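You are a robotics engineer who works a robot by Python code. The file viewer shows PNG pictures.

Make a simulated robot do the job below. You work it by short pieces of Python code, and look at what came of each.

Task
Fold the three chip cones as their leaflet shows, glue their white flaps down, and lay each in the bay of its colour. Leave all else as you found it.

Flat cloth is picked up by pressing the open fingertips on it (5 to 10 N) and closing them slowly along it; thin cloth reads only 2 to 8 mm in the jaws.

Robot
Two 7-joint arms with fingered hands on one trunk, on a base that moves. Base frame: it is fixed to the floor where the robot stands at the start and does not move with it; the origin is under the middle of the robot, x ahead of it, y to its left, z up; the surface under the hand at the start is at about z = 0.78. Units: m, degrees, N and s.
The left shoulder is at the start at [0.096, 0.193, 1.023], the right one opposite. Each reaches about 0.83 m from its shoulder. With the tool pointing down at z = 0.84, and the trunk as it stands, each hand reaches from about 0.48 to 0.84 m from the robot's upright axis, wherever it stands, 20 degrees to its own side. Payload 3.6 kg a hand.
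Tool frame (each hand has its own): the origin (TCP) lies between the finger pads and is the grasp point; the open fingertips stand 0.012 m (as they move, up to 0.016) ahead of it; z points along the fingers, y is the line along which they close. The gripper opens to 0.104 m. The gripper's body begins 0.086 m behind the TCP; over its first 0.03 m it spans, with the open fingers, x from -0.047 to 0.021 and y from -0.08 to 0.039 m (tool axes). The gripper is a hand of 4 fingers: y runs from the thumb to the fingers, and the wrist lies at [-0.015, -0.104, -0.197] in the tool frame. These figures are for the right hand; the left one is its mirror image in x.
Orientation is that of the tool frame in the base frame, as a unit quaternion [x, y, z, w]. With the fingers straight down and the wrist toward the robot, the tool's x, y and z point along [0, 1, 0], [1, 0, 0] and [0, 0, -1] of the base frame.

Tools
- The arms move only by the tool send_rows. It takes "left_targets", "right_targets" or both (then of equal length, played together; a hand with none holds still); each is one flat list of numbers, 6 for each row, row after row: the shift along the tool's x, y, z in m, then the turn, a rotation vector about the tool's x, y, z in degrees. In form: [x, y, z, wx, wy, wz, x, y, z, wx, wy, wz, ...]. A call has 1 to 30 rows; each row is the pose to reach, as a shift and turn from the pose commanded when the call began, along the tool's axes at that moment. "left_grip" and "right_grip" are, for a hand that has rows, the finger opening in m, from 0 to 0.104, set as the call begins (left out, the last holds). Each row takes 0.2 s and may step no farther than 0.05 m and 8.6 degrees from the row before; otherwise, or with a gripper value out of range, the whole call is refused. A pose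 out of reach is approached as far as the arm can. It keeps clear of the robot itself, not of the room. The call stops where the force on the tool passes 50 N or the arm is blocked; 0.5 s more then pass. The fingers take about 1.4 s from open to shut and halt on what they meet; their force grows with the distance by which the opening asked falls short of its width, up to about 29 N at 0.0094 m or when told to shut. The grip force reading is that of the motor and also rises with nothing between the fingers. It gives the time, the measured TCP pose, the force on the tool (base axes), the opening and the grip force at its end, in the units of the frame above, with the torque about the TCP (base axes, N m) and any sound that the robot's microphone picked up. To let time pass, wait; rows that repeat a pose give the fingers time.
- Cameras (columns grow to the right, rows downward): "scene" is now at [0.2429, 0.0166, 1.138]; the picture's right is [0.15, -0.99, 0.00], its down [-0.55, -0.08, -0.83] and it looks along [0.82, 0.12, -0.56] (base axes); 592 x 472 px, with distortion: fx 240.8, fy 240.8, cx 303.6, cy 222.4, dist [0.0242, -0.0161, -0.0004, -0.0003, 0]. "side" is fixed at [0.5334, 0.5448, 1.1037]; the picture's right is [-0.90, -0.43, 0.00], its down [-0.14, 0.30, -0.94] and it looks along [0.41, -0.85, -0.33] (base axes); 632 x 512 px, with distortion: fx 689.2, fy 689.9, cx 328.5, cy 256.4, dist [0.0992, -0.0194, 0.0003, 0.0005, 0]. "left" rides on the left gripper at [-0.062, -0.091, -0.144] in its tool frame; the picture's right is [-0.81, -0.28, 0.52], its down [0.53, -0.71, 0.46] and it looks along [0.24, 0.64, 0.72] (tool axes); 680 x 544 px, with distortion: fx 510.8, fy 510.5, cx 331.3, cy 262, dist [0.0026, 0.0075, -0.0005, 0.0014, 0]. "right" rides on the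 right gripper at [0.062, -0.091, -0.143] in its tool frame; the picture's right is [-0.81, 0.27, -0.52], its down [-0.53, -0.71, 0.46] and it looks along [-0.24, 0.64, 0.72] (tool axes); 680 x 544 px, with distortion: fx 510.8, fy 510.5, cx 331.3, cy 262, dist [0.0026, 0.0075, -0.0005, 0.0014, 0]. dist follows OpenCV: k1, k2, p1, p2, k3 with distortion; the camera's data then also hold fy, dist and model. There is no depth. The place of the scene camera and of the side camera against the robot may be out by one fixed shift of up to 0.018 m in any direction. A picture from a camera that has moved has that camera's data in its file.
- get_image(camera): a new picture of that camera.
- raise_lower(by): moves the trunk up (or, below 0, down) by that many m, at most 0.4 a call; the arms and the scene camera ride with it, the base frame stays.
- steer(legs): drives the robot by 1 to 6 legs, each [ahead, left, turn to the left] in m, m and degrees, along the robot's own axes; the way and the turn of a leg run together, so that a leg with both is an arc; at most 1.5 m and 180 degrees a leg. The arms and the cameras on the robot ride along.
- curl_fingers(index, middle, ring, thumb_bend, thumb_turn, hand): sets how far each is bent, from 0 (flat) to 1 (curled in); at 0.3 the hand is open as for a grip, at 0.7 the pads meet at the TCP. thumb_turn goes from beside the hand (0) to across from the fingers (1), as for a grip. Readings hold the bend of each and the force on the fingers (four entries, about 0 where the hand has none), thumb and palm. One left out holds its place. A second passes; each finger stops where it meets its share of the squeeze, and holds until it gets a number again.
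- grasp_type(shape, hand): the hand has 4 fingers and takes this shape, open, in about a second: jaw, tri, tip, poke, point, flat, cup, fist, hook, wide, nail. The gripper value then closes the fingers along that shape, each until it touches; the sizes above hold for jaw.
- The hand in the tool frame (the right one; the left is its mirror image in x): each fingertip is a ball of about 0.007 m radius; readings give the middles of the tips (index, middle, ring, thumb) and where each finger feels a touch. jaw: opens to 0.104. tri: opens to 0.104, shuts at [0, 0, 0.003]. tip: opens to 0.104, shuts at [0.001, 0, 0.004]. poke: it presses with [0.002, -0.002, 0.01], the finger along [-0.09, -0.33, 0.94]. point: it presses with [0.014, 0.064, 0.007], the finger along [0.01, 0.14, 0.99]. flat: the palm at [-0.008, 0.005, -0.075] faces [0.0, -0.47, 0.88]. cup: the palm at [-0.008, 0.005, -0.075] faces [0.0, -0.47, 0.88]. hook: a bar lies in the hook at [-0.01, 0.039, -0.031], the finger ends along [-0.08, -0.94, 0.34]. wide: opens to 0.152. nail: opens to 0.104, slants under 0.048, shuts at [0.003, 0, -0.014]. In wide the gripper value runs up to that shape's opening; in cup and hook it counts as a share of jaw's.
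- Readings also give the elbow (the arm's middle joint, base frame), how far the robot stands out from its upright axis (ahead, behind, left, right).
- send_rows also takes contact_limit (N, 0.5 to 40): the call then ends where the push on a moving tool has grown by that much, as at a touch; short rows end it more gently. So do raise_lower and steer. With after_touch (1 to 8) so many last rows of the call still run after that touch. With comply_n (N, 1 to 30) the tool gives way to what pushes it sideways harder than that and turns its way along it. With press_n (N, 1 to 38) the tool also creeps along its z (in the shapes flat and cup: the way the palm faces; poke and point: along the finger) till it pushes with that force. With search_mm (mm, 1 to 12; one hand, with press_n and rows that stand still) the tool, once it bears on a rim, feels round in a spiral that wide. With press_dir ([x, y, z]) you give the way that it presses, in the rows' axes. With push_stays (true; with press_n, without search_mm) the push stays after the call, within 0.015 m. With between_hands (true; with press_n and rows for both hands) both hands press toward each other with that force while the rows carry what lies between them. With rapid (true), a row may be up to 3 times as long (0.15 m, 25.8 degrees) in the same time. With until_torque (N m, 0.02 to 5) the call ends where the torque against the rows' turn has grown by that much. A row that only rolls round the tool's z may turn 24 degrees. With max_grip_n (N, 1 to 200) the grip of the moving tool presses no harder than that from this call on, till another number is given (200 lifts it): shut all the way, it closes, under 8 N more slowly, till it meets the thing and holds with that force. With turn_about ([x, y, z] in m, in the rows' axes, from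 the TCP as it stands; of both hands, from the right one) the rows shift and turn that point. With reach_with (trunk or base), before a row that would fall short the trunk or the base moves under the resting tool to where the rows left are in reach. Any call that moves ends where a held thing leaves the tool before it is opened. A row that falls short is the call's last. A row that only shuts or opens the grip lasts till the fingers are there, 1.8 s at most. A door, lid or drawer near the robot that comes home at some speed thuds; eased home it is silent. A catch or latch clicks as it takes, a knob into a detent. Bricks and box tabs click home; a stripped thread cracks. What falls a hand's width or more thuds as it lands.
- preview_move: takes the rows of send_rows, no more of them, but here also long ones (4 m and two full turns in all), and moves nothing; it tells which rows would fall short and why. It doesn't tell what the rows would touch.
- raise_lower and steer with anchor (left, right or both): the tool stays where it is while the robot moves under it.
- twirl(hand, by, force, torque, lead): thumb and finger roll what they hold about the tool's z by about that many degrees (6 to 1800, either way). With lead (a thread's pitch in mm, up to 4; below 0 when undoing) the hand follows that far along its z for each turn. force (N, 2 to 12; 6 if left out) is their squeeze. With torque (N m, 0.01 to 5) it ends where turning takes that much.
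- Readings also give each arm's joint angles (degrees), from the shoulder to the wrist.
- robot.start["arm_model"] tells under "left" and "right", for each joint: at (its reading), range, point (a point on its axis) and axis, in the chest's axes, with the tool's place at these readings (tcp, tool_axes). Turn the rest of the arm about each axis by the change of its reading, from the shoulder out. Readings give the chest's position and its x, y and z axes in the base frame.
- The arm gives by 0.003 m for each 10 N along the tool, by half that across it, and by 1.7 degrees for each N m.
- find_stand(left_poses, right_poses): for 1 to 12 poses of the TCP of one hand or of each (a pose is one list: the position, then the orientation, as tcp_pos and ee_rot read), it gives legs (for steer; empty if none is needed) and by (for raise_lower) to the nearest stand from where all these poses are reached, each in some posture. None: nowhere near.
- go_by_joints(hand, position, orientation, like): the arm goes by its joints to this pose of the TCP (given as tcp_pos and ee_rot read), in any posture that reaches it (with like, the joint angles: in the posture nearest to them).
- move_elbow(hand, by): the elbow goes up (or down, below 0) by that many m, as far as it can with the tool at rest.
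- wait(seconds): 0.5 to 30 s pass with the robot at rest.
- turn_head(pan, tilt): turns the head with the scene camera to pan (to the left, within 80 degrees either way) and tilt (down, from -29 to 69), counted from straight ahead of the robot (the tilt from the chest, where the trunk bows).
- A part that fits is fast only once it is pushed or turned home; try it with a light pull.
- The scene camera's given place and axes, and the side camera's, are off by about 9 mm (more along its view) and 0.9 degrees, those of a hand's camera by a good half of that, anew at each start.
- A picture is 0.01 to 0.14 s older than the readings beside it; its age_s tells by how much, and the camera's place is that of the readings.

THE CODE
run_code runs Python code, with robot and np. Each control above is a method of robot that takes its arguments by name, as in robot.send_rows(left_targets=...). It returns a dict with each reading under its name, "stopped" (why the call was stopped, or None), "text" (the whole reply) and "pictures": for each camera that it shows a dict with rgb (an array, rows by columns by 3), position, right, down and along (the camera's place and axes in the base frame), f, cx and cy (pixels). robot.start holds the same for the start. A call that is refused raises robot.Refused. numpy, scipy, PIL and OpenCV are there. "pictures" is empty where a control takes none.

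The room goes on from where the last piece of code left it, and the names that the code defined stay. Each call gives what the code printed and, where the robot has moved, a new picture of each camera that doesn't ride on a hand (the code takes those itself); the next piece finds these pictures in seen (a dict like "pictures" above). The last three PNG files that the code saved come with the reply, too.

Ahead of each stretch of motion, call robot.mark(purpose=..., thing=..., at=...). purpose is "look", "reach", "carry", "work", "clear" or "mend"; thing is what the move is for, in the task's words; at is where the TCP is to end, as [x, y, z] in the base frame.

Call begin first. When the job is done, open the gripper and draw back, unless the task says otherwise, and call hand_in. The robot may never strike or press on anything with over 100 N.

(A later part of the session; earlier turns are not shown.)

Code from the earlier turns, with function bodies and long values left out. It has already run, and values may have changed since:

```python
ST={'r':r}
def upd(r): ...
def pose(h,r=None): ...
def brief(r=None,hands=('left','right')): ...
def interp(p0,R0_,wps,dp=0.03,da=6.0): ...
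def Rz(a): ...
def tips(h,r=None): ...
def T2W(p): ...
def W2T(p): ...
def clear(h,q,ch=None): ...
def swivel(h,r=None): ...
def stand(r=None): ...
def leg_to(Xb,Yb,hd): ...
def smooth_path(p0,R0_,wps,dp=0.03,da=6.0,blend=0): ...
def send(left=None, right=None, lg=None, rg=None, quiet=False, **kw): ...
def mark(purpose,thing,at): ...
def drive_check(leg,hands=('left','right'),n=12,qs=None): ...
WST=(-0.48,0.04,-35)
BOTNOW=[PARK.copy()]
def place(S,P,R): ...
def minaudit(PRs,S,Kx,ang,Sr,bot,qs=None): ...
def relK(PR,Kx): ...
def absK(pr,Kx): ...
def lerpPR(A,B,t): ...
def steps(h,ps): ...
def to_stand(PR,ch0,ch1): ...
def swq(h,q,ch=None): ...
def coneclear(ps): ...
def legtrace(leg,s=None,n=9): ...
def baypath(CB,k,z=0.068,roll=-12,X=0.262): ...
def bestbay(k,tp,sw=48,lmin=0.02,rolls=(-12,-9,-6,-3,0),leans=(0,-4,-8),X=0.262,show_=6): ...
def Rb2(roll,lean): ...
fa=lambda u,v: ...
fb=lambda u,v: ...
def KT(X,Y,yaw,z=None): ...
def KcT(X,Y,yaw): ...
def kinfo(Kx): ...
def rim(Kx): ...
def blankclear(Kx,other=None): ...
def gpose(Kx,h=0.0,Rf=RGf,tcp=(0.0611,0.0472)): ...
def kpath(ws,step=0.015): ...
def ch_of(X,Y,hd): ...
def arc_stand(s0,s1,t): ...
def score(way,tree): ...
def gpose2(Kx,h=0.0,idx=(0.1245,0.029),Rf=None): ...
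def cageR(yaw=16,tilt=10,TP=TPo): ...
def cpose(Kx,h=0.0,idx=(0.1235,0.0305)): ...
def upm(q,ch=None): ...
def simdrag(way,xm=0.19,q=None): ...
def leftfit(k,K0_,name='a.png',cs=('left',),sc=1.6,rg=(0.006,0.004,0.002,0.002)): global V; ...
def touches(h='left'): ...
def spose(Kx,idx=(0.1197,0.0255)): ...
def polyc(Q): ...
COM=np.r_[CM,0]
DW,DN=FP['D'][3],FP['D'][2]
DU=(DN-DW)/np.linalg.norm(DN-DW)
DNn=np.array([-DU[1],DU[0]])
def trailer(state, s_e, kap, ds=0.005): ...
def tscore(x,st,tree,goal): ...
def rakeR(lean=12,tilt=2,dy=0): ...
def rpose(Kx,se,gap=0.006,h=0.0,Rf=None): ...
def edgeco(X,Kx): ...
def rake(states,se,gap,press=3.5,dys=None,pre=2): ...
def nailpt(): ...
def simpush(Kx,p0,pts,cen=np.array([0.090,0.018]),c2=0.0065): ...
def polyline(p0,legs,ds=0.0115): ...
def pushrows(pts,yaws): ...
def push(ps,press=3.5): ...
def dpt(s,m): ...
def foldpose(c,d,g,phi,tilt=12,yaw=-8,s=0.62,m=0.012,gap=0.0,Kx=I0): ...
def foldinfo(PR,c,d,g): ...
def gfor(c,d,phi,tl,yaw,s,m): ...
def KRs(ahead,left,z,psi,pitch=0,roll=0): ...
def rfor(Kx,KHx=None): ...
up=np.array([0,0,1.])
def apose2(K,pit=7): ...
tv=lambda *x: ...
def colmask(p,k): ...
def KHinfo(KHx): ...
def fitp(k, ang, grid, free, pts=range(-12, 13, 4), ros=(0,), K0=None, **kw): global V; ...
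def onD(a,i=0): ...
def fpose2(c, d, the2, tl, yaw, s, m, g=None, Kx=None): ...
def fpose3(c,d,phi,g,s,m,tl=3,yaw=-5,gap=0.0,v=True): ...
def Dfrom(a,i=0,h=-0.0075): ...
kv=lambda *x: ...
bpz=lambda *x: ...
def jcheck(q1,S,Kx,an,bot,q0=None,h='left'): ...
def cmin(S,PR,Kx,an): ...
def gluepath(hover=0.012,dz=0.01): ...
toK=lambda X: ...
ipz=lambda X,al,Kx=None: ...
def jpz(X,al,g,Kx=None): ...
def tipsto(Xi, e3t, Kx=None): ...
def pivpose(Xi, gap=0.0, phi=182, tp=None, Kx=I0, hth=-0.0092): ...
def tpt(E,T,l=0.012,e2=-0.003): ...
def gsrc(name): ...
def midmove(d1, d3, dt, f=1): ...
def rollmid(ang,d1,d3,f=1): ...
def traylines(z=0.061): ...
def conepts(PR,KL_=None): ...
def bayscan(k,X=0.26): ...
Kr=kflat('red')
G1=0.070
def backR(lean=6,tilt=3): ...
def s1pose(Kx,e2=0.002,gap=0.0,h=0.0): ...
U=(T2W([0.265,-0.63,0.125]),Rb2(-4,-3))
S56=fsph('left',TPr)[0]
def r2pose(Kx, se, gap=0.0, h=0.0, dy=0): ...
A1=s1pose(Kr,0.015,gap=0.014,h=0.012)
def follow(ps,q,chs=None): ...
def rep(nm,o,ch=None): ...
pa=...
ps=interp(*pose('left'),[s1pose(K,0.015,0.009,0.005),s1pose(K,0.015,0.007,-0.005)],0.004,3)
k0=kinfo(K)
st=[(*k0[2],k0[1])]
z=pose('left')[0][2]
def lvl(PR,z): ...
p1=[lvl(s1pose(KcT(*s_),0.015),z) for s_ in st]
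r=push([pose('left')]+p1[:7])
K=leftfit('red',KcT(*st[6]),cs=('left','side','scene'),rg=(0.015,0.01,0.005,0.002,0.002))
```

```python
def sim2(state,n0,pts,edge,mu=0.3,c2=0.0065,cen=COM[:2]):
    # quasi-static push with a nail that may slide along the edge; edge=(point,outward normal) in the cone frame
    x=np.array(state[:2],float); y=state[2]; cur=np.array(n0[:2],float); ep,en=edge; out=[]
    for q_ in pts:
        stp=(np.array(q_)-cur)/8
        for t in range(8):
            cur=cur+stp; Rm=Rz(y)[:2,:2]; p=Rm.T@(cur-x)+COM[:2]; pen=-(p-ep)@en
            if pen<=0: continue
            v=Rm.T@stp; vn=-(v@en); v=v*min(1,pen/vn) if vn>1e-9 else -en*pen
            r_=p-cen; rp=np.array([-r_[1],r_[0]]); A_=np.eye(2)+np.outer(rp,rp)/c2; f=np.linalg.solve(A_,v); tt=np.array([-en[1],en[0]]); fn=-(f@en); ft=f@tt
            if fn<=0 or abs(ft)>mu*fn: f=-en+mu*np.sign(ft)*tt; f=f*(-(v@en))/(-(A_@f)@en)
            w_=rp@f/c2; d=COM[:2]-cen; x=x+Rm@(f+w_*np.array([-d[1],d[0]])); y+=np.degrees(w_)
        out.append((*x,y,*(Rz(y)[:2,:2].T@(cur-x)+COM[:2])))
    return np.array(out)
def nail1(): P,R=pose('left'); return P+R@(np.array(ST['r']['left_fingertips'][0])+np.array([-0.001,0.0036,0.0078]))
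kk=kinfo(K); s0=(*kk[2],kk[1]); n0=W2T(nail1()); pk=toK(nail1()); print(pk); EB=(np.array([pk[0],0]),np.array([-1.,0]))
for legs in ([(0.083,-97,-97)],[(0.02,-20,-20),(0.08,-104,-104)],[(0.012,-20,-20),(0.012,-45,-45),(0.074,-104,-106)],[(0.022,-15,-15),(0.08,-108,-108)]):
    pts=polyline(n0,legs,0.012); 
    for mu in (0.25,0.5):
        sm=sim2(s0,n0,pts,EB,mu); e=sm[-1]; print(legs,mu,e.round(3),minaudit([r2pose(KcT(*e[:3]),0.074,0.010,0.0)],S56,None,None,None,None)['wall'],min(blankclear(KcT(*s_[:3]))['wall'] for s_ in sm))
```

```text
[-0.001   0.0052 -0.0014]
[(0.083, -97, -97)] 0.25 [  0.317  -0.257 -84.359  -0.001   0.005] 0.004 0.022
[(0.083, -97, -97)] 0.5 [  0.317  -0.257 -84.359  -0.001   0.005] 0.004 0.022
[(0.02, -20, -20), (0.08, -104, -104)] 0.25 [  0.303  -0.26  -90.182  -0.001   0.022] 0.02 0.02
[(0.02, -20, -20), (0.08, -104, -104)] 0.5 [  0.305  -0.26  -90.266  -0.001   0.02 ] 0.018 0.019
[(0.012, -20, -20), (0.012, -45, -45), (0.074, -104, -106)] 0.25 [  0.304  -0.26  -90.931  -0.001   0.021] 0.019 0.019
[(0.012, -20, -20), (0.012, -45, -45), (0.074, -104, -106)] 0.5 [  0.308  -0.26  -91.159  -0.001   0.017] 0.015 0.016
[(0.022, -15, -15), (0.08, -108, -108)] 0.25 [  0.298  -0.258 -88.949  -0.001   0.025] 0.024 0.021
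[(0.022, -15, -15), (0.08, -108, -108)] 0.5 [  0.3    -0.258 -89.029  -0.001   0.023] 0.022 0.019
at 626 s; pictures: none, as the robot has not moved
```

```python
pts=polyline(n0,[(0.012,-12,-12),(0.012,-35,-35),(0.076,-104,-110)],0.012); sm=sim2(s0,n0,pts,EB,0.35); print(sm[-1].round(3))
P,R=pose('left'); nw=nail1(); ps=[]
for p,dy in zip(pts,np.linspace(2,9,len(pts))):
    M=Rz(dy); X=T2W([*p,0]); X[2]=nw[2]; ps.append((X+M@(P-nw),M@R))
rep('push',follow(ps,np.array(ST['r']['left_joint angles'])))
mark('carry','red chip cone',ps[-1][0])
r=push(ps); touches()
K=leftfit('red',KcT(*sm[-1][:3]),cs=('left','side','scene'),rg=(0.015,0.01,0.005,0.002,0.002)); print(blankclear(K))
```

```text
[  0.302  -0.258 -90.629  -0.001   0.023]
push [92, 98, -90, 90, 126, -42, -67] sw 114 err 0.0001 leaf/wall 0.075 bottle 0.134
t 627.7 stopped: None
  left p [0.9579, -0.0667, 0.7967] q [0.985, -0.162, 0.031, -0.044] F [1.2, 0.3, 4.7] open 0.0712 gf 0.1 ff [4.4, 0.1, 0.0, 0.0, 0.0, 0.0] J [91.0, 98.4, -89.0, 89.8, 126.8, -41.7, -67.9] elb [0.8492, 0.2227, 1.1381]
  > left joints allow a turn about the tool's z of: [130.0, -20.0]
  0 F 4.4 rel tool [-0.0036  0.0034  0.0079] rel K [ 0.0029 -0.0029 -0.0084] at K [ 0.0798  0.0081 -0.0016]
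fit [80, 41, 58] inl 0.89 ang {'C': 0.0, 'D': 0.0, 'A': 0.0, 'F': 0.0, 'E': 0.0, 'T': 0.0} sd [0.1 0.2 0.1]
(array([ 0.2919, -0.1868]), -91.1, array([ 0.3082, -0.2554])) Z 0.0028 tips [[-0.0025, 0.0175, 0.0052], [-0.0029, 0.0348, 0.0059], [-0.0035, 0.0504, 0.0112], [-0.0873, 0.0173, 0.0149]]
{'foot': 0.128, 'tray': 0.141, 'wall': 0.031, 'bottle': 0.168}
at 628 s; pictures: scene, side, a.png
```

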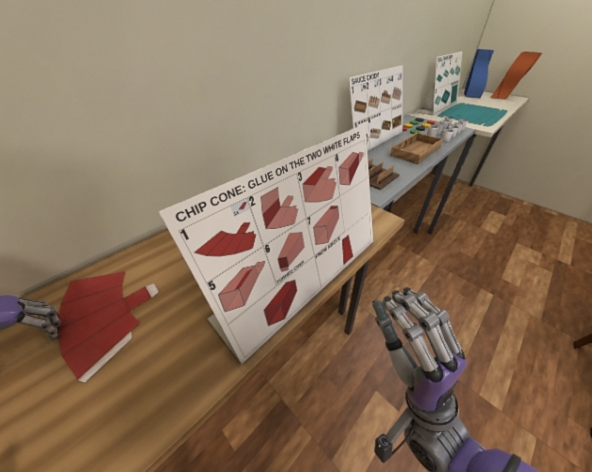

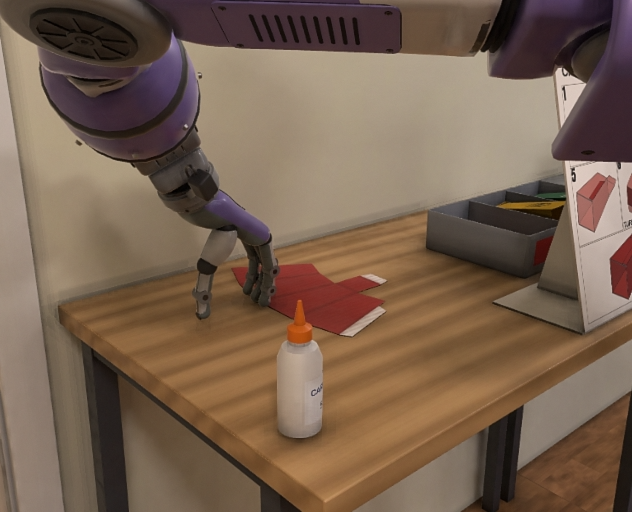

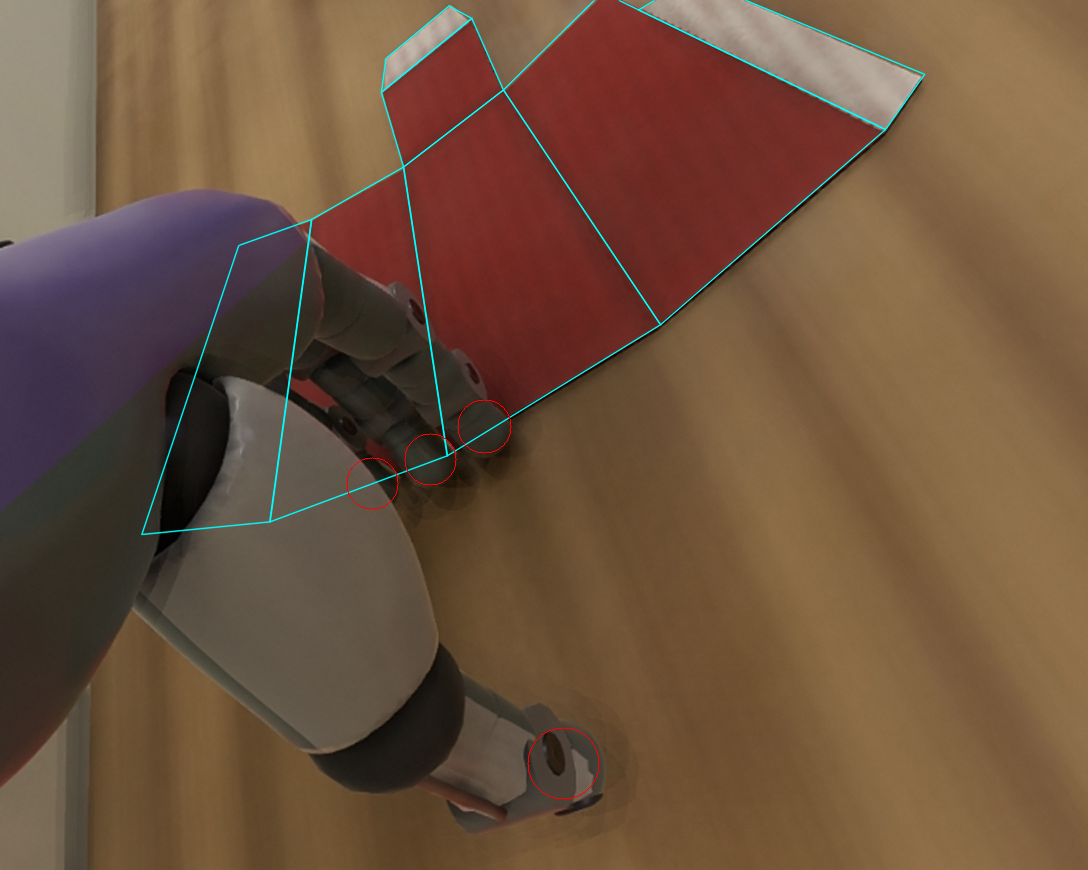

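```python
SE2=0.076; P,R=pose('left'); B2=r2pose(K,SE2,0.009,0.008)
tp_=smooth_path(P,R,[(P+up*0.02-K[1][:,0]*0.002,R),r2pose(K,SE2,-0.004,0.032),B2],0.03,8,1); o=follow(tp_,np.array(ST['r']['left_joint angles'])); rep('over',o)
print(len(tp_),steps('left',tp_),minaudit(tp_,S56,None,None,None,BOTNOW[0]),[round(float(W2T(place(S56,*x)[:,:3])[[9,19,29,38],2].min()),3) for x in tp_])
mark('reach','red chip cone',B2[0])
r=send(left=tp_,lg=0.056); TPr=np.array(r['left_fingertips']); print(TPr)
K=leftfit('red',K,cs=('left','side','scene')); print(edgeco(tips('left'),K),edgeco(nailpt()[None],K))
```

```text
over [93, 73, -74, 81, 67, -59, 31] sw 93 err 0.0 leaf/wall 0.03 bottle 0.135
10 (np.float64(0.022), np.float64(7.0)) {'table': 0.011, 'wall': 0.016, 'leaf': 0.21, 'tray': 0.202, 'bottle': 0.142} [0.026, 0.032, 0.033, 0.035, 0.036, 0.037, 0.039, 0.04, 0.036, 0.018]
t 630.2 stopped: None
  left p [0.9816, -0.2186, 0.8049] q [0.941, 0.316, 0.01, -0.12] F [0.7, 0.0, 0.2] open 0.0564 gf 0.1 ff [0.0, 0.1, 0.1, 0.1, 0.0, 0.1] J [91.9, 72.5, -72.2, 80.7, 66.0, -59.8, 30.9] elb [0.8604, 0.0999, 1.0811]
  > left joints allow a turn about the tool's z of: [70.0, -100.0]
[[-0.0063  0.0352  0.0036]
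 [ 0.0104  0.0353  0.0041]
 [ 0.0274  0.0361  0.0013]
 [-0.0006 -0.0369  0.0042]]
fit [35, 55, 52] inl 0.96 ang {'C': 0.0, 'D': 0.0, 'A': 0.0, 'F': 0.0, 'E': 0.0, 'T': 0.0} sd [0.2 0.2 0.2]
(array([ 0.2937, -0.1866]), -92.0, array([ 0.309 , -0.2555])) Z 0.0012 tips [[0.1077, 0.126, 0.0121], [0.0934, 0.1345, 0.0133], [0.0797, 0.1441, 0.0175], [0.0685, 0.0675, 0.0284]]
[[ 0.074   0.0079  0.0123]
 [ 0.0573  0.008   0.0134]
 [ 0.0407  0.0095  0.0175]
 [ 0.0692 -0.0625  0.0281]] [[0.0762 0.0088 0.0036]]
at 630 s; pictures: scene, side, a.png
```

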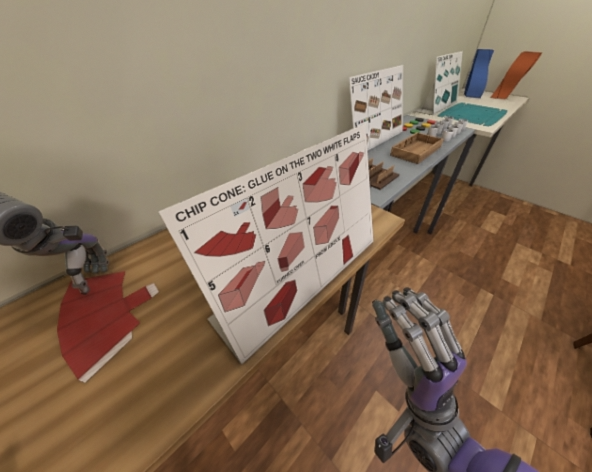

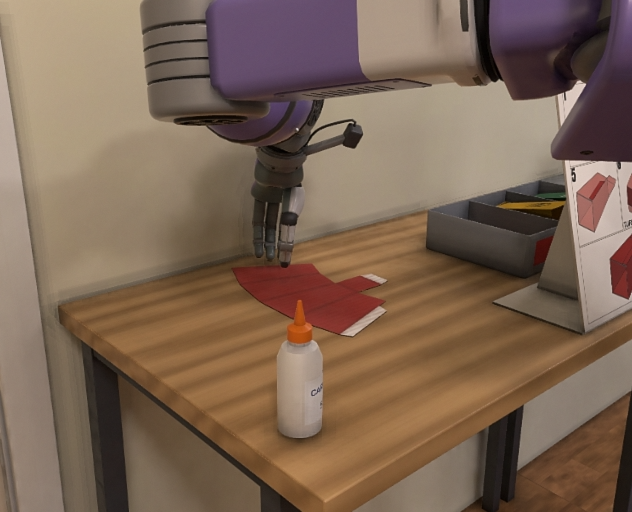

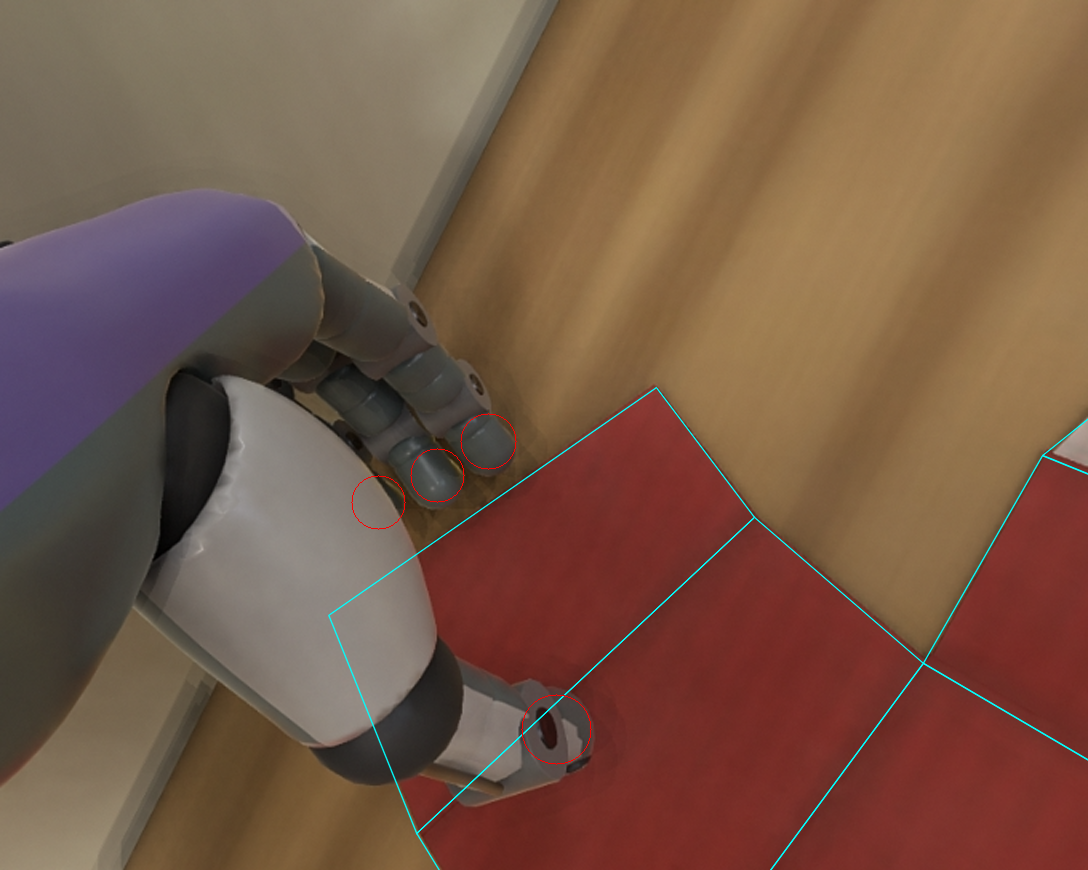

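```python
from scipy.optimize import least_squares
ED=(DW,DNn)
def planrake(K_,goal=(0.026,-0.243,-35),x0=(0.33,150,180,210),mu=0.3,c2=0.0065,wy=0.3):
    kk=kinfo(K_); s0=(*kk[2],kk[1]); n0=W2T(nailpt()); N=24
    def pts_of(v):
        a=np.interp(np.linspace(0,1,N),[0,0.5,1],v[1:]); return n0[:2]+np.cumsum(v[0]/N*np.c_[np.cos(np.radians(a)),np.sin(np.radians(a))],0),a
    def res(v):
        pts,a=pts_of(v); sm=sim2(s0,n0,pts,ED,mu,c2); e=sm[-1]; dv=a-(sm[:,2]+240)
        return np.r_[(e[0]-goal[0])*1000,(e[1]-goal[1])*1000*wy,(e[2]-goal[2]),dv*0.1]
    v=least_squares(res,x0,x_scale=(0.01,5,5,5),diff_step=0.004).x; pts,a=pts_of(v); sm=sim2(s0,n0,pts,ED,mu,c2)
    print(v.round(3),sm[-1].round(3),'dev',(a-sm[:,2]-240).round()[::4],'se',((sm[:,3:]-DW)@DU).round(3)[::6],[min(blankclear(KcT(*s_[:3]))[k] for s_ in sm[::2]) for k in('foot','bottle')])
    return pts,sm,v
mark('reach','red chip cone',r2pose(K,SE2,0.007,0)[0])
r=send(left=interp(*pose('left'),[r2pose(K,SE2,0.007,-0.005)],0.003,3),contact_limit=2,quiet=True); print(r['stopped'],edgeco(nailpt()[None],K)); touches()
pts,sm,v=planrake(K)
def rakerows(pts,dyaw):
    P,R=pose('left'); nw=nailpt(); ps=[]
    for p,dy in zip(pts,dyaw):
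        M=Rz(dy); X=T2W([*p,0]); X[2]=nw[2]; ps.append((X+M@(P-nw),M@R))
    return ps
ps=rakerows(pts[:7],np.linspace(0.5,7,7)); rep('rake',follow(ps,np.array(ST['r']['left_joint angles'])))
if r['stopped']:
    mark('carry','red chip cone',rakerows(pts[-1:],[22])[0][0])
    r=push([pose('left')]+ps); touches()
    K=leftfit('red',KcT(*sm[6][:3]),cs=('left','side','scene'),rg=(0.015,0.01,0.005,0.002,0.002)); print(sm[6].round(4),edgeco(nailpt()[None],K))
```

```text
stopped in row 4 (left hand): the force on the tool changed by as much as was asked; the commanded pose now lies on the row's line, as far along as the tool got [[ 0.0756  0.008  -0.001 ]]
  0 F 1.9 rel tool [-0.0039  0.0024  0.0077] rel K [ 0.0032 -0.0009 -0.0083] at K [ 0.1088  0.1236 -0.0013]
[  0.341 125.501 160.774 187.728] [  0.026  -0.243 -36.812   0.103   0.119] dev [-24. -22. -20. -17. -17. -16.] se [0.072 0.073 0.073 0.073] [0.066, 0.049]
rake [89, 90, -79, 105, 59, -56, 53] sw 105 err 0.0 leaf/wall 0.04 bottle 0.133
t 633.5 stopped: None
  left p [0.9371, -0.1276, 0.7999] q [0.922, 0.372, 0.003, -0.109] F [0.7, -0.5, 1.4] open 0.0562 gf 0.1 ff [2.6, 0.0, 0.0, 0.0, 0.1, 0.1] J [87.0, 89.9, -77.4, 105.9, 58.9, -55.8, 52.7] elb [0.8554, 0.1842, 1.1179]
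  > left joints allow a turn about the tool's z of: [130.0, -160.0]
  0 F 2.6 rel tool [-0.0036  0.0014  0.008 ] rel K [ 0.0026 -0.0014 -0.0084] at K [ 0.0401  0.0495 -0.001 ]
fit [34, 59, 60] inl 0.96 ang {'C': 0.0, 'D': 0.0, 'A': 0.0, 'F': 0.0, 'E': 0.0, 'T': 0.0} sd [0.2 0.1 0.1]
(array([ 0.2091, -0.146 ]), -80.3, array([ 0.2379, -0.2104])) Z 0.001 tips [[0.1013, 0.1189, 0.0075], [0.0886, 0.1294, 0.009], [0.0757, 0.1401, 0.013], [0.0579, 0.0646, 0.0228]]
[  0.2382  -0.2229 -75.1256   0.1024   0.1197] [[ 0.0748  0.0008 -0.0006]]
at 634 s; pictures: scene, side, a.png
```

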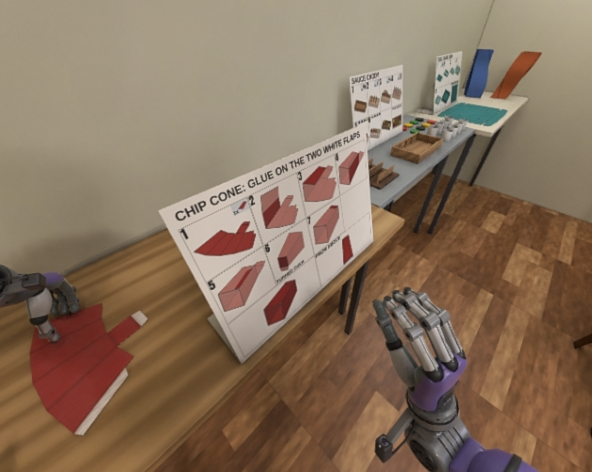

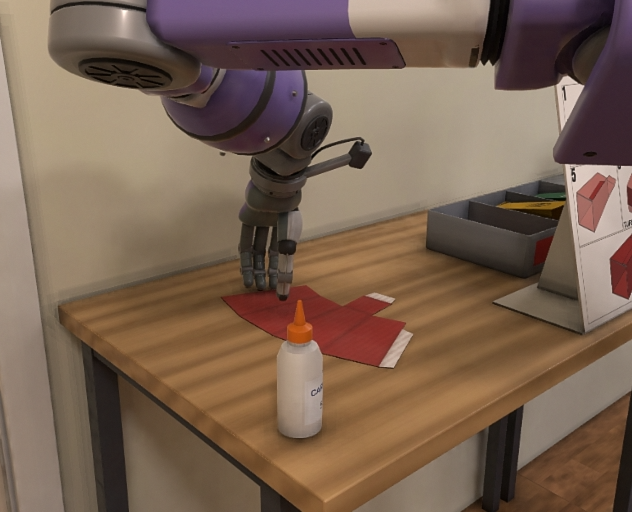

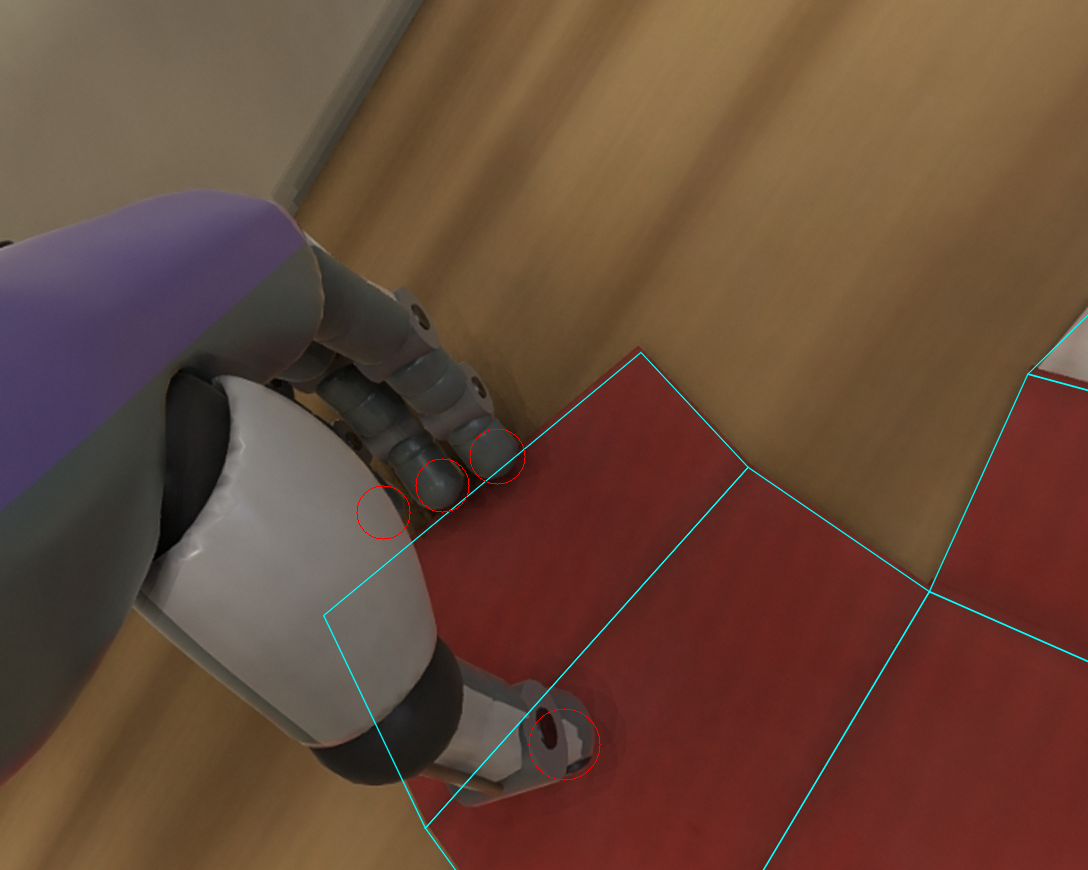

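```python
pts_done=pts[:7]; sA=(0.309,-0.2555,-92.0); KA=KcT(*sA); nA=W2T(KA[0]+KA[1]@np.array([*(DW+DU*0.0756+DNn*0.008),0]))
for c2,dl in ((0.0065,0),(0.0065,0.01),(0.0065,0.015),(0.0065,0.02),(0.009,0.01),(0.012,0),(0.014,0)):
    e=sim2(sA,nA,pts_done,ED,0.6,c2,COM[:2]-DU*dl)[-1]; print(c2,dl,e.round(4))
def planrake(K_,n0,goal,x0,c2,dl,mu=0.5,wy=0.3,wd=0.1):
    kk=kinfo(K_); s0=(*kk[2],kk[1]); N=18; cen=COM[:2]-DU*dl
    def pts_of(v):
        a=np.interp(np.linspace(0,1,N),[0,0.5,1],v[1:]); return n0[:2]+np.cumsum(v[0]/N*np.c_[np.cos(np.radians(a)),np.sin(np.radians(a))],0),a
    def res(v):
        pts,a=pts_of(v); sm=sim2(s0,n0,pts,ED,mu,c2,cen); e=sm[-1]; dv=a-(sm[:,2]+240)
        return np.r_[(e[0]-goal[0])*1000,(e[1]-goal[1])*1000*wy,(e[2]-goal[2]),dv*wd]
    v=least_squares(res,x0,x_scale=(0.01,5,5,5),diff_step=0.004).x; pts,a=pts_of(v); sm=sim2(s0,n0,pts,ED,mu,c2,cen)
    print(v.round(3),sm[-1].round(3),'dev',(a-sm[:,2]-240).round()[::3],'se',((sm[:,3:]-DW)@DU).round(3)[::6],[min(blankclear(KcT(*s_[:3]))[k] for s_ in sm[1::2]) for k in('foot','bottle')])
    return pts,sm,v
for se in (0.075,0.05,0.04,0.03):
    nS=W2T(K[0]+K[1]@np.array([*(DW+DU*se+DNn*0.001),0])); print('se',se)
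    for c2,dl in ((0.0065,0.015),(0.013,0)): planrake(K,nS,(0.026,-0.24,-36),(0.25,150,180,210),c2,dl)
```

```text
0.0065 0 [  0.2382  -0.2229 -75.1211   0.1025   0.1197]
0.0065 0.01 [  0.2387  -0.2171 -78.258    0.1024   0.1197]
0.0065 0.015 [  0.2391  -0.2139 -79.9807   0.1024   0.1197]
0.0065 0.02 [  0.2397  -0.2106 -81.7852   0.1023   0.1198]
0.009 0.01 [  0.2393  -0.2131 -80.419    0.1024   0.1197]
0.012 0 [  0.2391  -0.214  -79.8977   0.1024   0.1197]
0.014 0 [  0.2394  -0.212  -81.0362   0.1023   0.1198]
se 0.075
[  0.288  92.821 185.942 194.39 ] [  0.026  -0.237 -36.745   0.096   0.123] dev [-69. -50. -28.  -6.  -7.  -8.] se [0.067 0.064 0.065] [0.068, 0.044]
[  0.304  89.124 180.139 199.415] [  0.025  -0.236 -37.002   0.084   0.13 ] dev [-72. -49. -27.  -7.  -6.  -5.] se [0.063 0.051 0.051] [0.068, 0.043]
se 0.05
[  0.261 142.858 169.482 193.737] [  0.026  -0.238 -37.226   0.084   0.131] dev [-19. -18. -16. -15. -13. -11.] se [0.05  0.05  0.051] [0.067, 0.046]
[  0.273 129.58  169.18  202.356] [  0.025  -0.231 -38.051   0.083   0.131] dev [-33. -28. -22. -16. -11.  -4.] se [0.049 0.05  0.05 ] [0.074, 0.038]
se 0.04
[  0.26  157.669 169.307 186.268] [  0.026  -0.245 -37.396   0.075   0.135] dev [ -4.  -6.  -8. -11. -13. -15.] se [0.04  0.04  0.041] [0.06, 0.053]
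[  0.267 144.494 169.749 193.971] [  0.026  -0.239 -37.773   0.075   0.136] dev [-18. -16. -15. -13. -12. -10.] se [0.04  0.04  0.041] [0.066, 0.047]
se 0.03
[  0.263 171.895 168.934 179.043] [  0.026  -0.251 -37.429   0.067   0.14 ] dev [ 11.   6.  -1.  -8. -13. -19.] se [0.03  0.031 0.031] [0.054, 0.059]
[  0.267 158.628 170.119 186.196] [  0.026  -0.246 -37.318   0.067   0.14 ] dev [ -3.  -5.  -8. -11. -13. -15.] se [0.03  0.03  0.031] [0.059, 0.054]
at 634 s; pictures: none, as the robot has not moved
```

```python
SE3=0.044; kE=lambda se,g:W2T(K[0]+K[1]@np.array([*(DW+DU*se+DNn*g),0]))
pts,sm,v=planrake(K,kE(SE3,0.002),(0.026,-0.242,-36),(0.26,150,170,195),0.009,0.011)
n1=8; pp=[kE(0.071,0.004)[:2],kE(0.060,0.005)[:2],kE(0.049,0.004)[:2]]+list(pts[:n1])
ps=rakerows(pp,np.r_[0,0.5,1,np.linspace(2.5,15,n1)]); rep('rake',follow(ps,np.array(ST['r']['left_joint angles']))); print(steps('left',ps))
mark('carry','red chip cone',rakerows(pts[-1:],[22])[0][0])
r=push(ps); touches()
K=leftfit('red',KcT(*sm[n1-1][:3]),cs=('left','side','scene'),rg=(0.015,0.01,0.005,0.002,0.002)); print(sm[n1-1].round(4),edgeco(nailpt()[None],K),W2T(nailpt()),pts[n1-1])
```

```text
[  0.266 143.814 170.198 194.1  ] [  0.026  -0.24  -37.368   0.078   0.134] dev [-18. -17. -15. -13. -12. -10.] se [0.043 0.044 0.044] [0.065, 0.049]
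rake [83, 106, -85, 130, 45, -58, 84] sw 114 err 0.0001 leaf/wall 0.094 bottle 0.095
(np.float64(0.018), np.float64(1.8))
t 636.3 stopped: None
  left p [0.872, -0.0254, 0.7994] q [0.866, 0.487, -0.012, -0.111] F [0.5, 0.3, 0.7] open 0.0555 gf 0.1 ff [1.1, 0.1, 0.0, 0.0, 0.1, 0.1] J [81.1, 106.0, -83.5, 129.9, 46.1, -57.6, 83.4] elb [0.8333, 0.2466, 1.1683]
  > left joints allow a turn about the tool's z of: [30.0, -110.0]
  0 F 1.1 rel tool [-0.0036  0.0023  0.0082] rel K [ 0.0029 -0.0005 -0.0088] at K [0.0103 0.0383 0.0002]
fit [27, 67, 52] inl 0.98 ang {'C': 0.0, 'D': 0.0, 'A': 0.0, 'F': 0.0, 'E': 0.0, 'T': 0.0} sd [0.2 0.2 0.2]
(array([ 0.0937, -0.1346]), -64.6, array([ 0.1388, -0.1888])) Z 0.0012 tips [[0.0774, 0.1347, 0.009], [0.065, 0.1465, 0.0082], [0.0523, 0.1575, 0.0123], [0.0333, 0.0823, 0.0224]]
[  0.1447  -0.2008 -59.9187   0.0776   0.134 ] [[ 0.0458  0.0035 -0.0013]] [ 0.2514 -0.1493  0.0005] [ 0.2502 -0.1505]
at 636 s; pictures: scene, side, a.png
```

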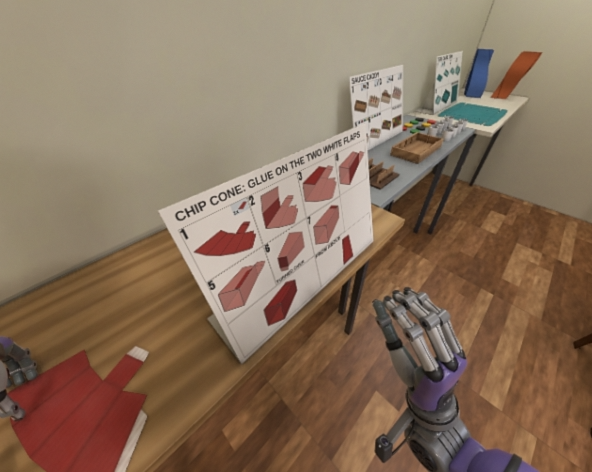

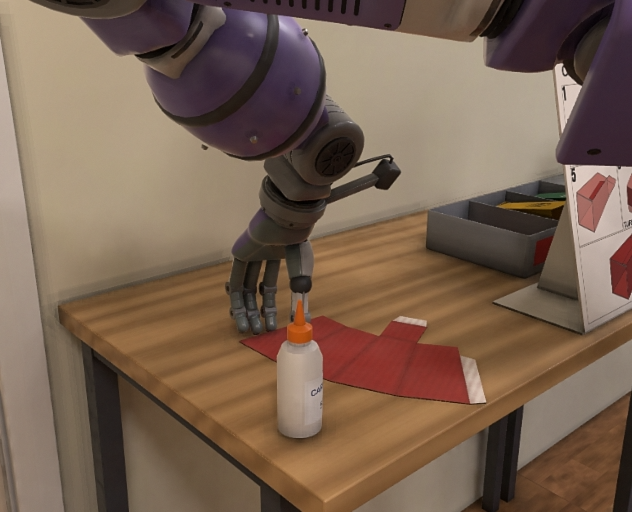

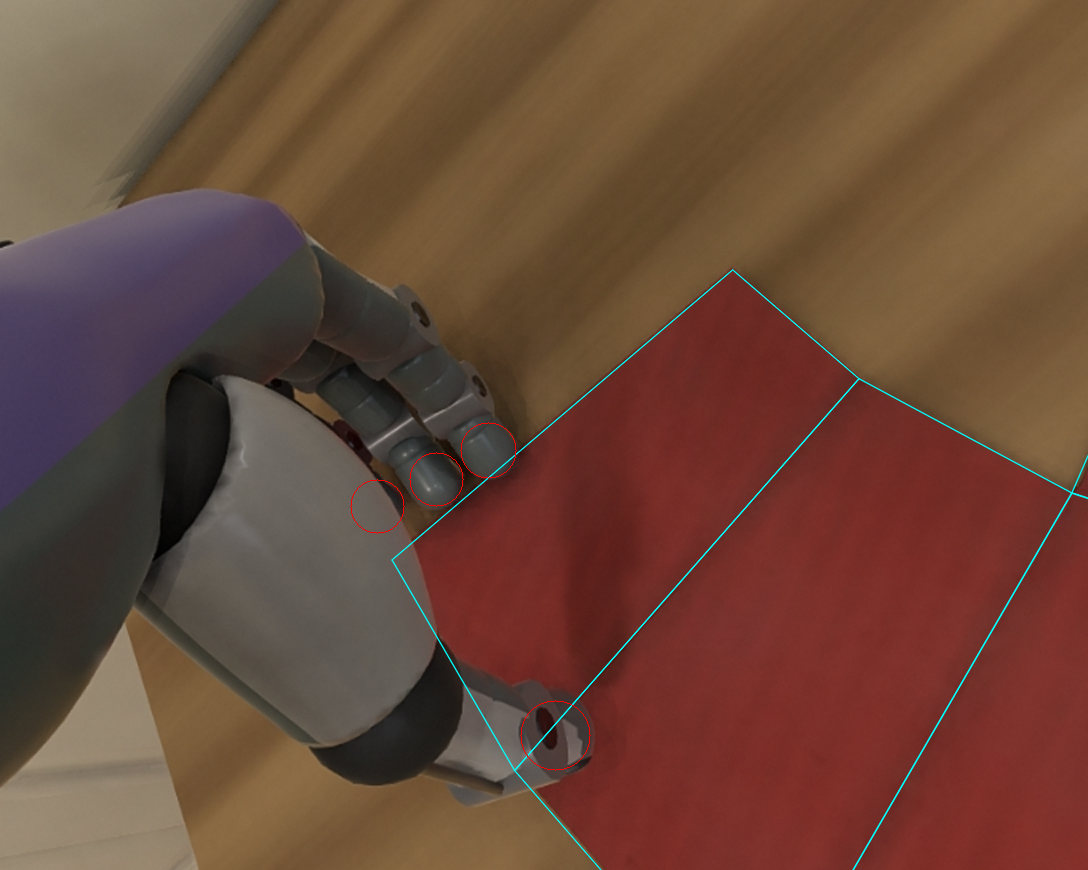

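```python
chs=[ch_of(*arc_stand(stand(),WST,u)) for u in np.linspace(0.05,1,20)]
o=follow([pose('left')]*20,np.array(ST['r']['left_joint angles']),chs); q3=rep('anchor',o,chs[-1])
print(drive_check(leg_to(*WST),hands=('right',)),legtrace(leg_to(*WST)))
def rigidrake(K_,goal,n,pw=0.8):
    # the blank turns with the hand: rows from the wanted path of the blank
    kk=kinfo(K_); x0=np.array([*kk[2],kk[1]]); g=np.array(goal); rel=relK(pose('left'),K_); out=[]
    for t in np.linspace(0,1,n+1)[1:]:
        s_=x0+(g-x0)*np.array([t,t**1.6,t**pw]); out.append((s_,absK(rel,KcT(*s_))))
    return out
for goal in ((0.026,-0.225,-38),(0.026,-0.235,-35)):
    rk=rigidrake(K,goal,11); ps=[x[1] for x in rk]; o=follow(ps,q3,chs[-1]); rep('last',o,chs[-1])
    print(minaudit(ps,S56,None,None,None,BOTNOW[0]),[min(blankclear(KcT(*x[0]))[k] for x in rk) for k in('foot','bottle')])
    print([int(round(np.degrees(np.arctan2(*(b[0]-a_[0])[1::-1]))%360-(a_[0][2]+240))) for a_,b in zip(rk[:-1],rk[1:])])
```

```text
anchor [102, 31, -75, 57, 50, -73, 53] sw 78 err 0.0 leaf/wall 0.204 bottle 0.063
{'right': {'table': 0.182, 'wall': 0.633, 'leaf': 0.183, 'tray': 0.313, 'leg': 0.326, 'bottle': 0.356}} [[0.152, 0.34], [0.197, 0.327], [0.241, 0.312], [0.285, 0.296], [0.328, 0.278], [0.37, 0.259], [0.412, 0.238], [0.453, 0.216], [0.494, 0.193]]
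last [96, 33, -74, 90, 46, -102, 101] sw 75 err 0.0 leaf/wall 0.206 bottle 0.039
{'table': 0.002, 'wall': 0.203, 'leaf': 0.206, 'tray': 0.297, 'bottle': 0.034} [0.08, 0.034]
[9, 10, 10, 9, 9, 9, 8, 8, 7, 6]
last [96, 31, -74, 89, 46, -104, 104] sw 75 err 0.0 leaf/wall 0.196 bottle 0.043
{'table': 0.002, 'wall': 0.203, 'leaf': 0.196, 'tray': 0.289, 'bottle': 0.036} [0.067, 0.038]
[11, 12, 12, 12, 12, 12, 11, 11, 10, 10]
at 636 s; pictures: none, as the robot has not moved
```

```python
mark('carry','red chip cone',pose('left')[0]); nb=W2T(nailpt())
r=upd(robot.steer(legs=[leg_to(*WST)],anchor='left')); brief(); print(stand(),swivel('left'),nb,W2T(nailpt()),clear('left',r['left_joint angles']))
K=leftfit('red',K,cs=('left','side','scene'),rg=(0.01,0.005,0.002,0.002)); print(edgeco(nailpt()[None],K))
```

```text
t 642.7 stopped: None
  left p [0.8729, -0.0242, 0.7993] q [0.865, 0.49, -0.013, -0.11] F [0.1, 2.1, 2.3] open 0.0558 gf 0.0 ff [2.9, 0.1, 0.0, 0.0, 0.1, 0.1] J [101.0, 30.0, -73.3, 56.5, 49.4, -73.4, 52.1] elb [0.7435, 0.2833, 1.0446]
  right p [0.4362, -0.0104, 0.9431] q [0.438, 0.311, 0.479, 0.694] F [0.6, -0.1, 0.7] open 0.0224 gf 0.0 ff [0.0, 0.0, 0.1, 0.1, 0.0, 0.0] J [31.3, 34.0, -41.6, 98.0, 27.5, 76.3, -4.7] elb [0.0475, 0.1099, 0.8617]
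[ -0.4864   0.038  -34.8   ] 77 [ 0.2514 -0.1493  0.0005] [ 0.2519 -0.1477  0.0005] {'table': 0.081, 'wall': 0.204, 'leaf': 0.243, 'tray': 0.305, 'leg': 0.156, 'bottle': 0.063}
fit [24, 70, 35] inl 0.99 ang {'C': 0.0, 'D': 0.0, 'A': 0.0, 'F': 0.0, 'E': 0.0, 'T': 0.0} sd [0.2 0.2 0.2]
(array([ 0.0936, -0.1356]), -64.3, array([ 0.139 , -0.1896])) Z 0.0005 tips [[0.0756, 0.1374, 0.008], [0.0636, 0.1477, 0.009], [0.0509, 0.1587, 0.0131], [0.0319, 0.0834, 0.0231]]
[[ 0.0439  0.0039 -0.0013]]
at 643 s; pictures: scene, side, a.png
```

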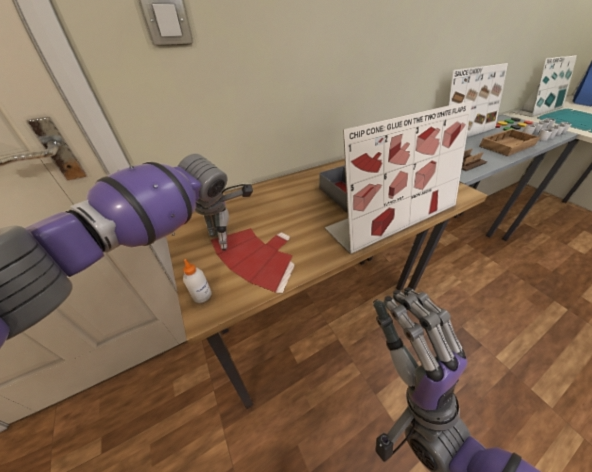

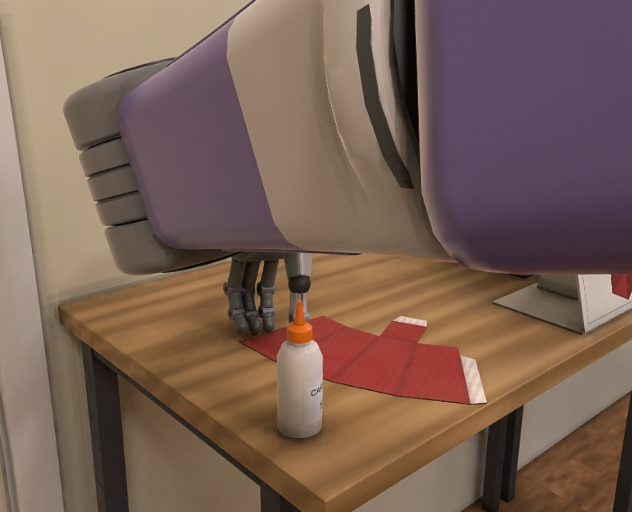

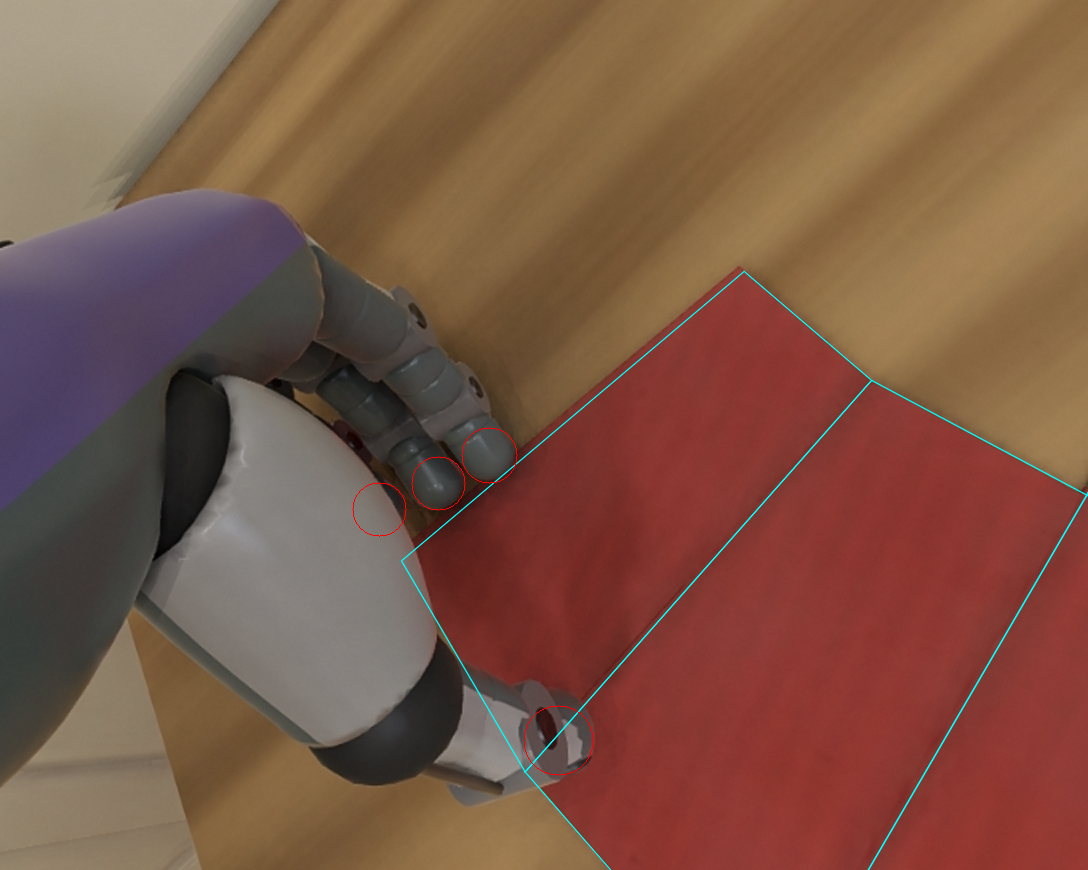

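```python
kk=kinfo(K); s0=(*kk[2],kk[1]); Kv=(K[0]+K[1]@np.array([*(DNn*0.002),0]),K[1])
rk=rigidrake(Kv,(0.026,-0.225,-37),11); z=pose('left')[0][2]; ps=[lvl(x[1],z) for x in rk]
NP=TPr[0]+np.array([-0.003,0.0028,0.008]); npts=[W2T(P_+R_@NP)[:2] for P_,R_ in ps]
for c2,dl in ((0.013,0.005),(0.009,0.02)): print(sim2(s0,W2T(nailpt()),npts,(DW+DNn*0.002,DNn),0.5,c2,COM[:2]-DU*dl)[[5,10]].round(3))
rep('last',follow(ps,np.array(ST['r']['left_joint angles'])))
mark('carry','red chip cone',ps[-1][0])
r=push(ps[:6]); touches()
K=leftfit('red',KcT(*rk[5][0]),cs=('left','side','scene'),rg=(0.015,0.01,0.005,0.002,0.002)); print(rk[5][0].round(4),edgeco(nailpt()[None],K))
```

```text
[[  0.073  -0.196 -52.139   0.078   0.136]
 [  0.016  -0.216 -43.593   0.078   0.136]]
[[  0.073  -0.195 -52.319   0.078   0.136]
 [  0.015  -0.214 -44.588   0.078   0.136]]
last [94, 33, -73, 91, 44, -103, 102] sw 72 err 0.0 leaf/wall 0.207 bottle 0.036
t 644.4 stopped: None
  left p [0.7991, 0.0104, 0.7999] q [0.784, 0.611, -0.029, -0.104] F [1.5, -0.1, 3.1] open 0.0554 gf 0.0 ff [0.9, 1.7, 0.0, 0.0, 0.0, 0.1] J [96.0, 35.0, -72.2, 80.5, 43.8, -91.1, 82.5] elb [0.7519, 0.3116, 1.0269]
  > left joints allow a turn about the tool's z of: [120.0, -60.0]
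  0 F 0.9 rel tool [-0.0043  0.0022  0.0081] rel K [ 0.0036 -0.0007 -0.0087] at K [ 0.0311  0.0704 -0.0009]
  1 F 1.7 rel tool [-0.0028 -0.0015  0.0076] rel K [ 0.0011 -0.0035 -0.0074] at K [0.014  0.0751 0.0016]
fit [25, 73, 41] inl 0.98 ang {'C': 0.0, 'D': 0.0, 'A': 0.0, 'F': 0.0, 'E': 0.0, 'T': 0.0} sd [0.2 0.2 0.2]
(array([ 0.0148, -0.1455]), -55.1, array([ 0.0683, -0.1914])) Z 0.0011 tips [[0.0757, 0.1359, 0.0081], [0.0625, 0.1457, 0.0093], [0.0484, 0.1549, 0.0133], [0.0395, 0.0777, 0.0229]]
[  0.0783  -0.2031 -47.4899] [[ 0.0439  0.0041 -0.0005]]
at 644 s; pictures: scene, side, a.png
```

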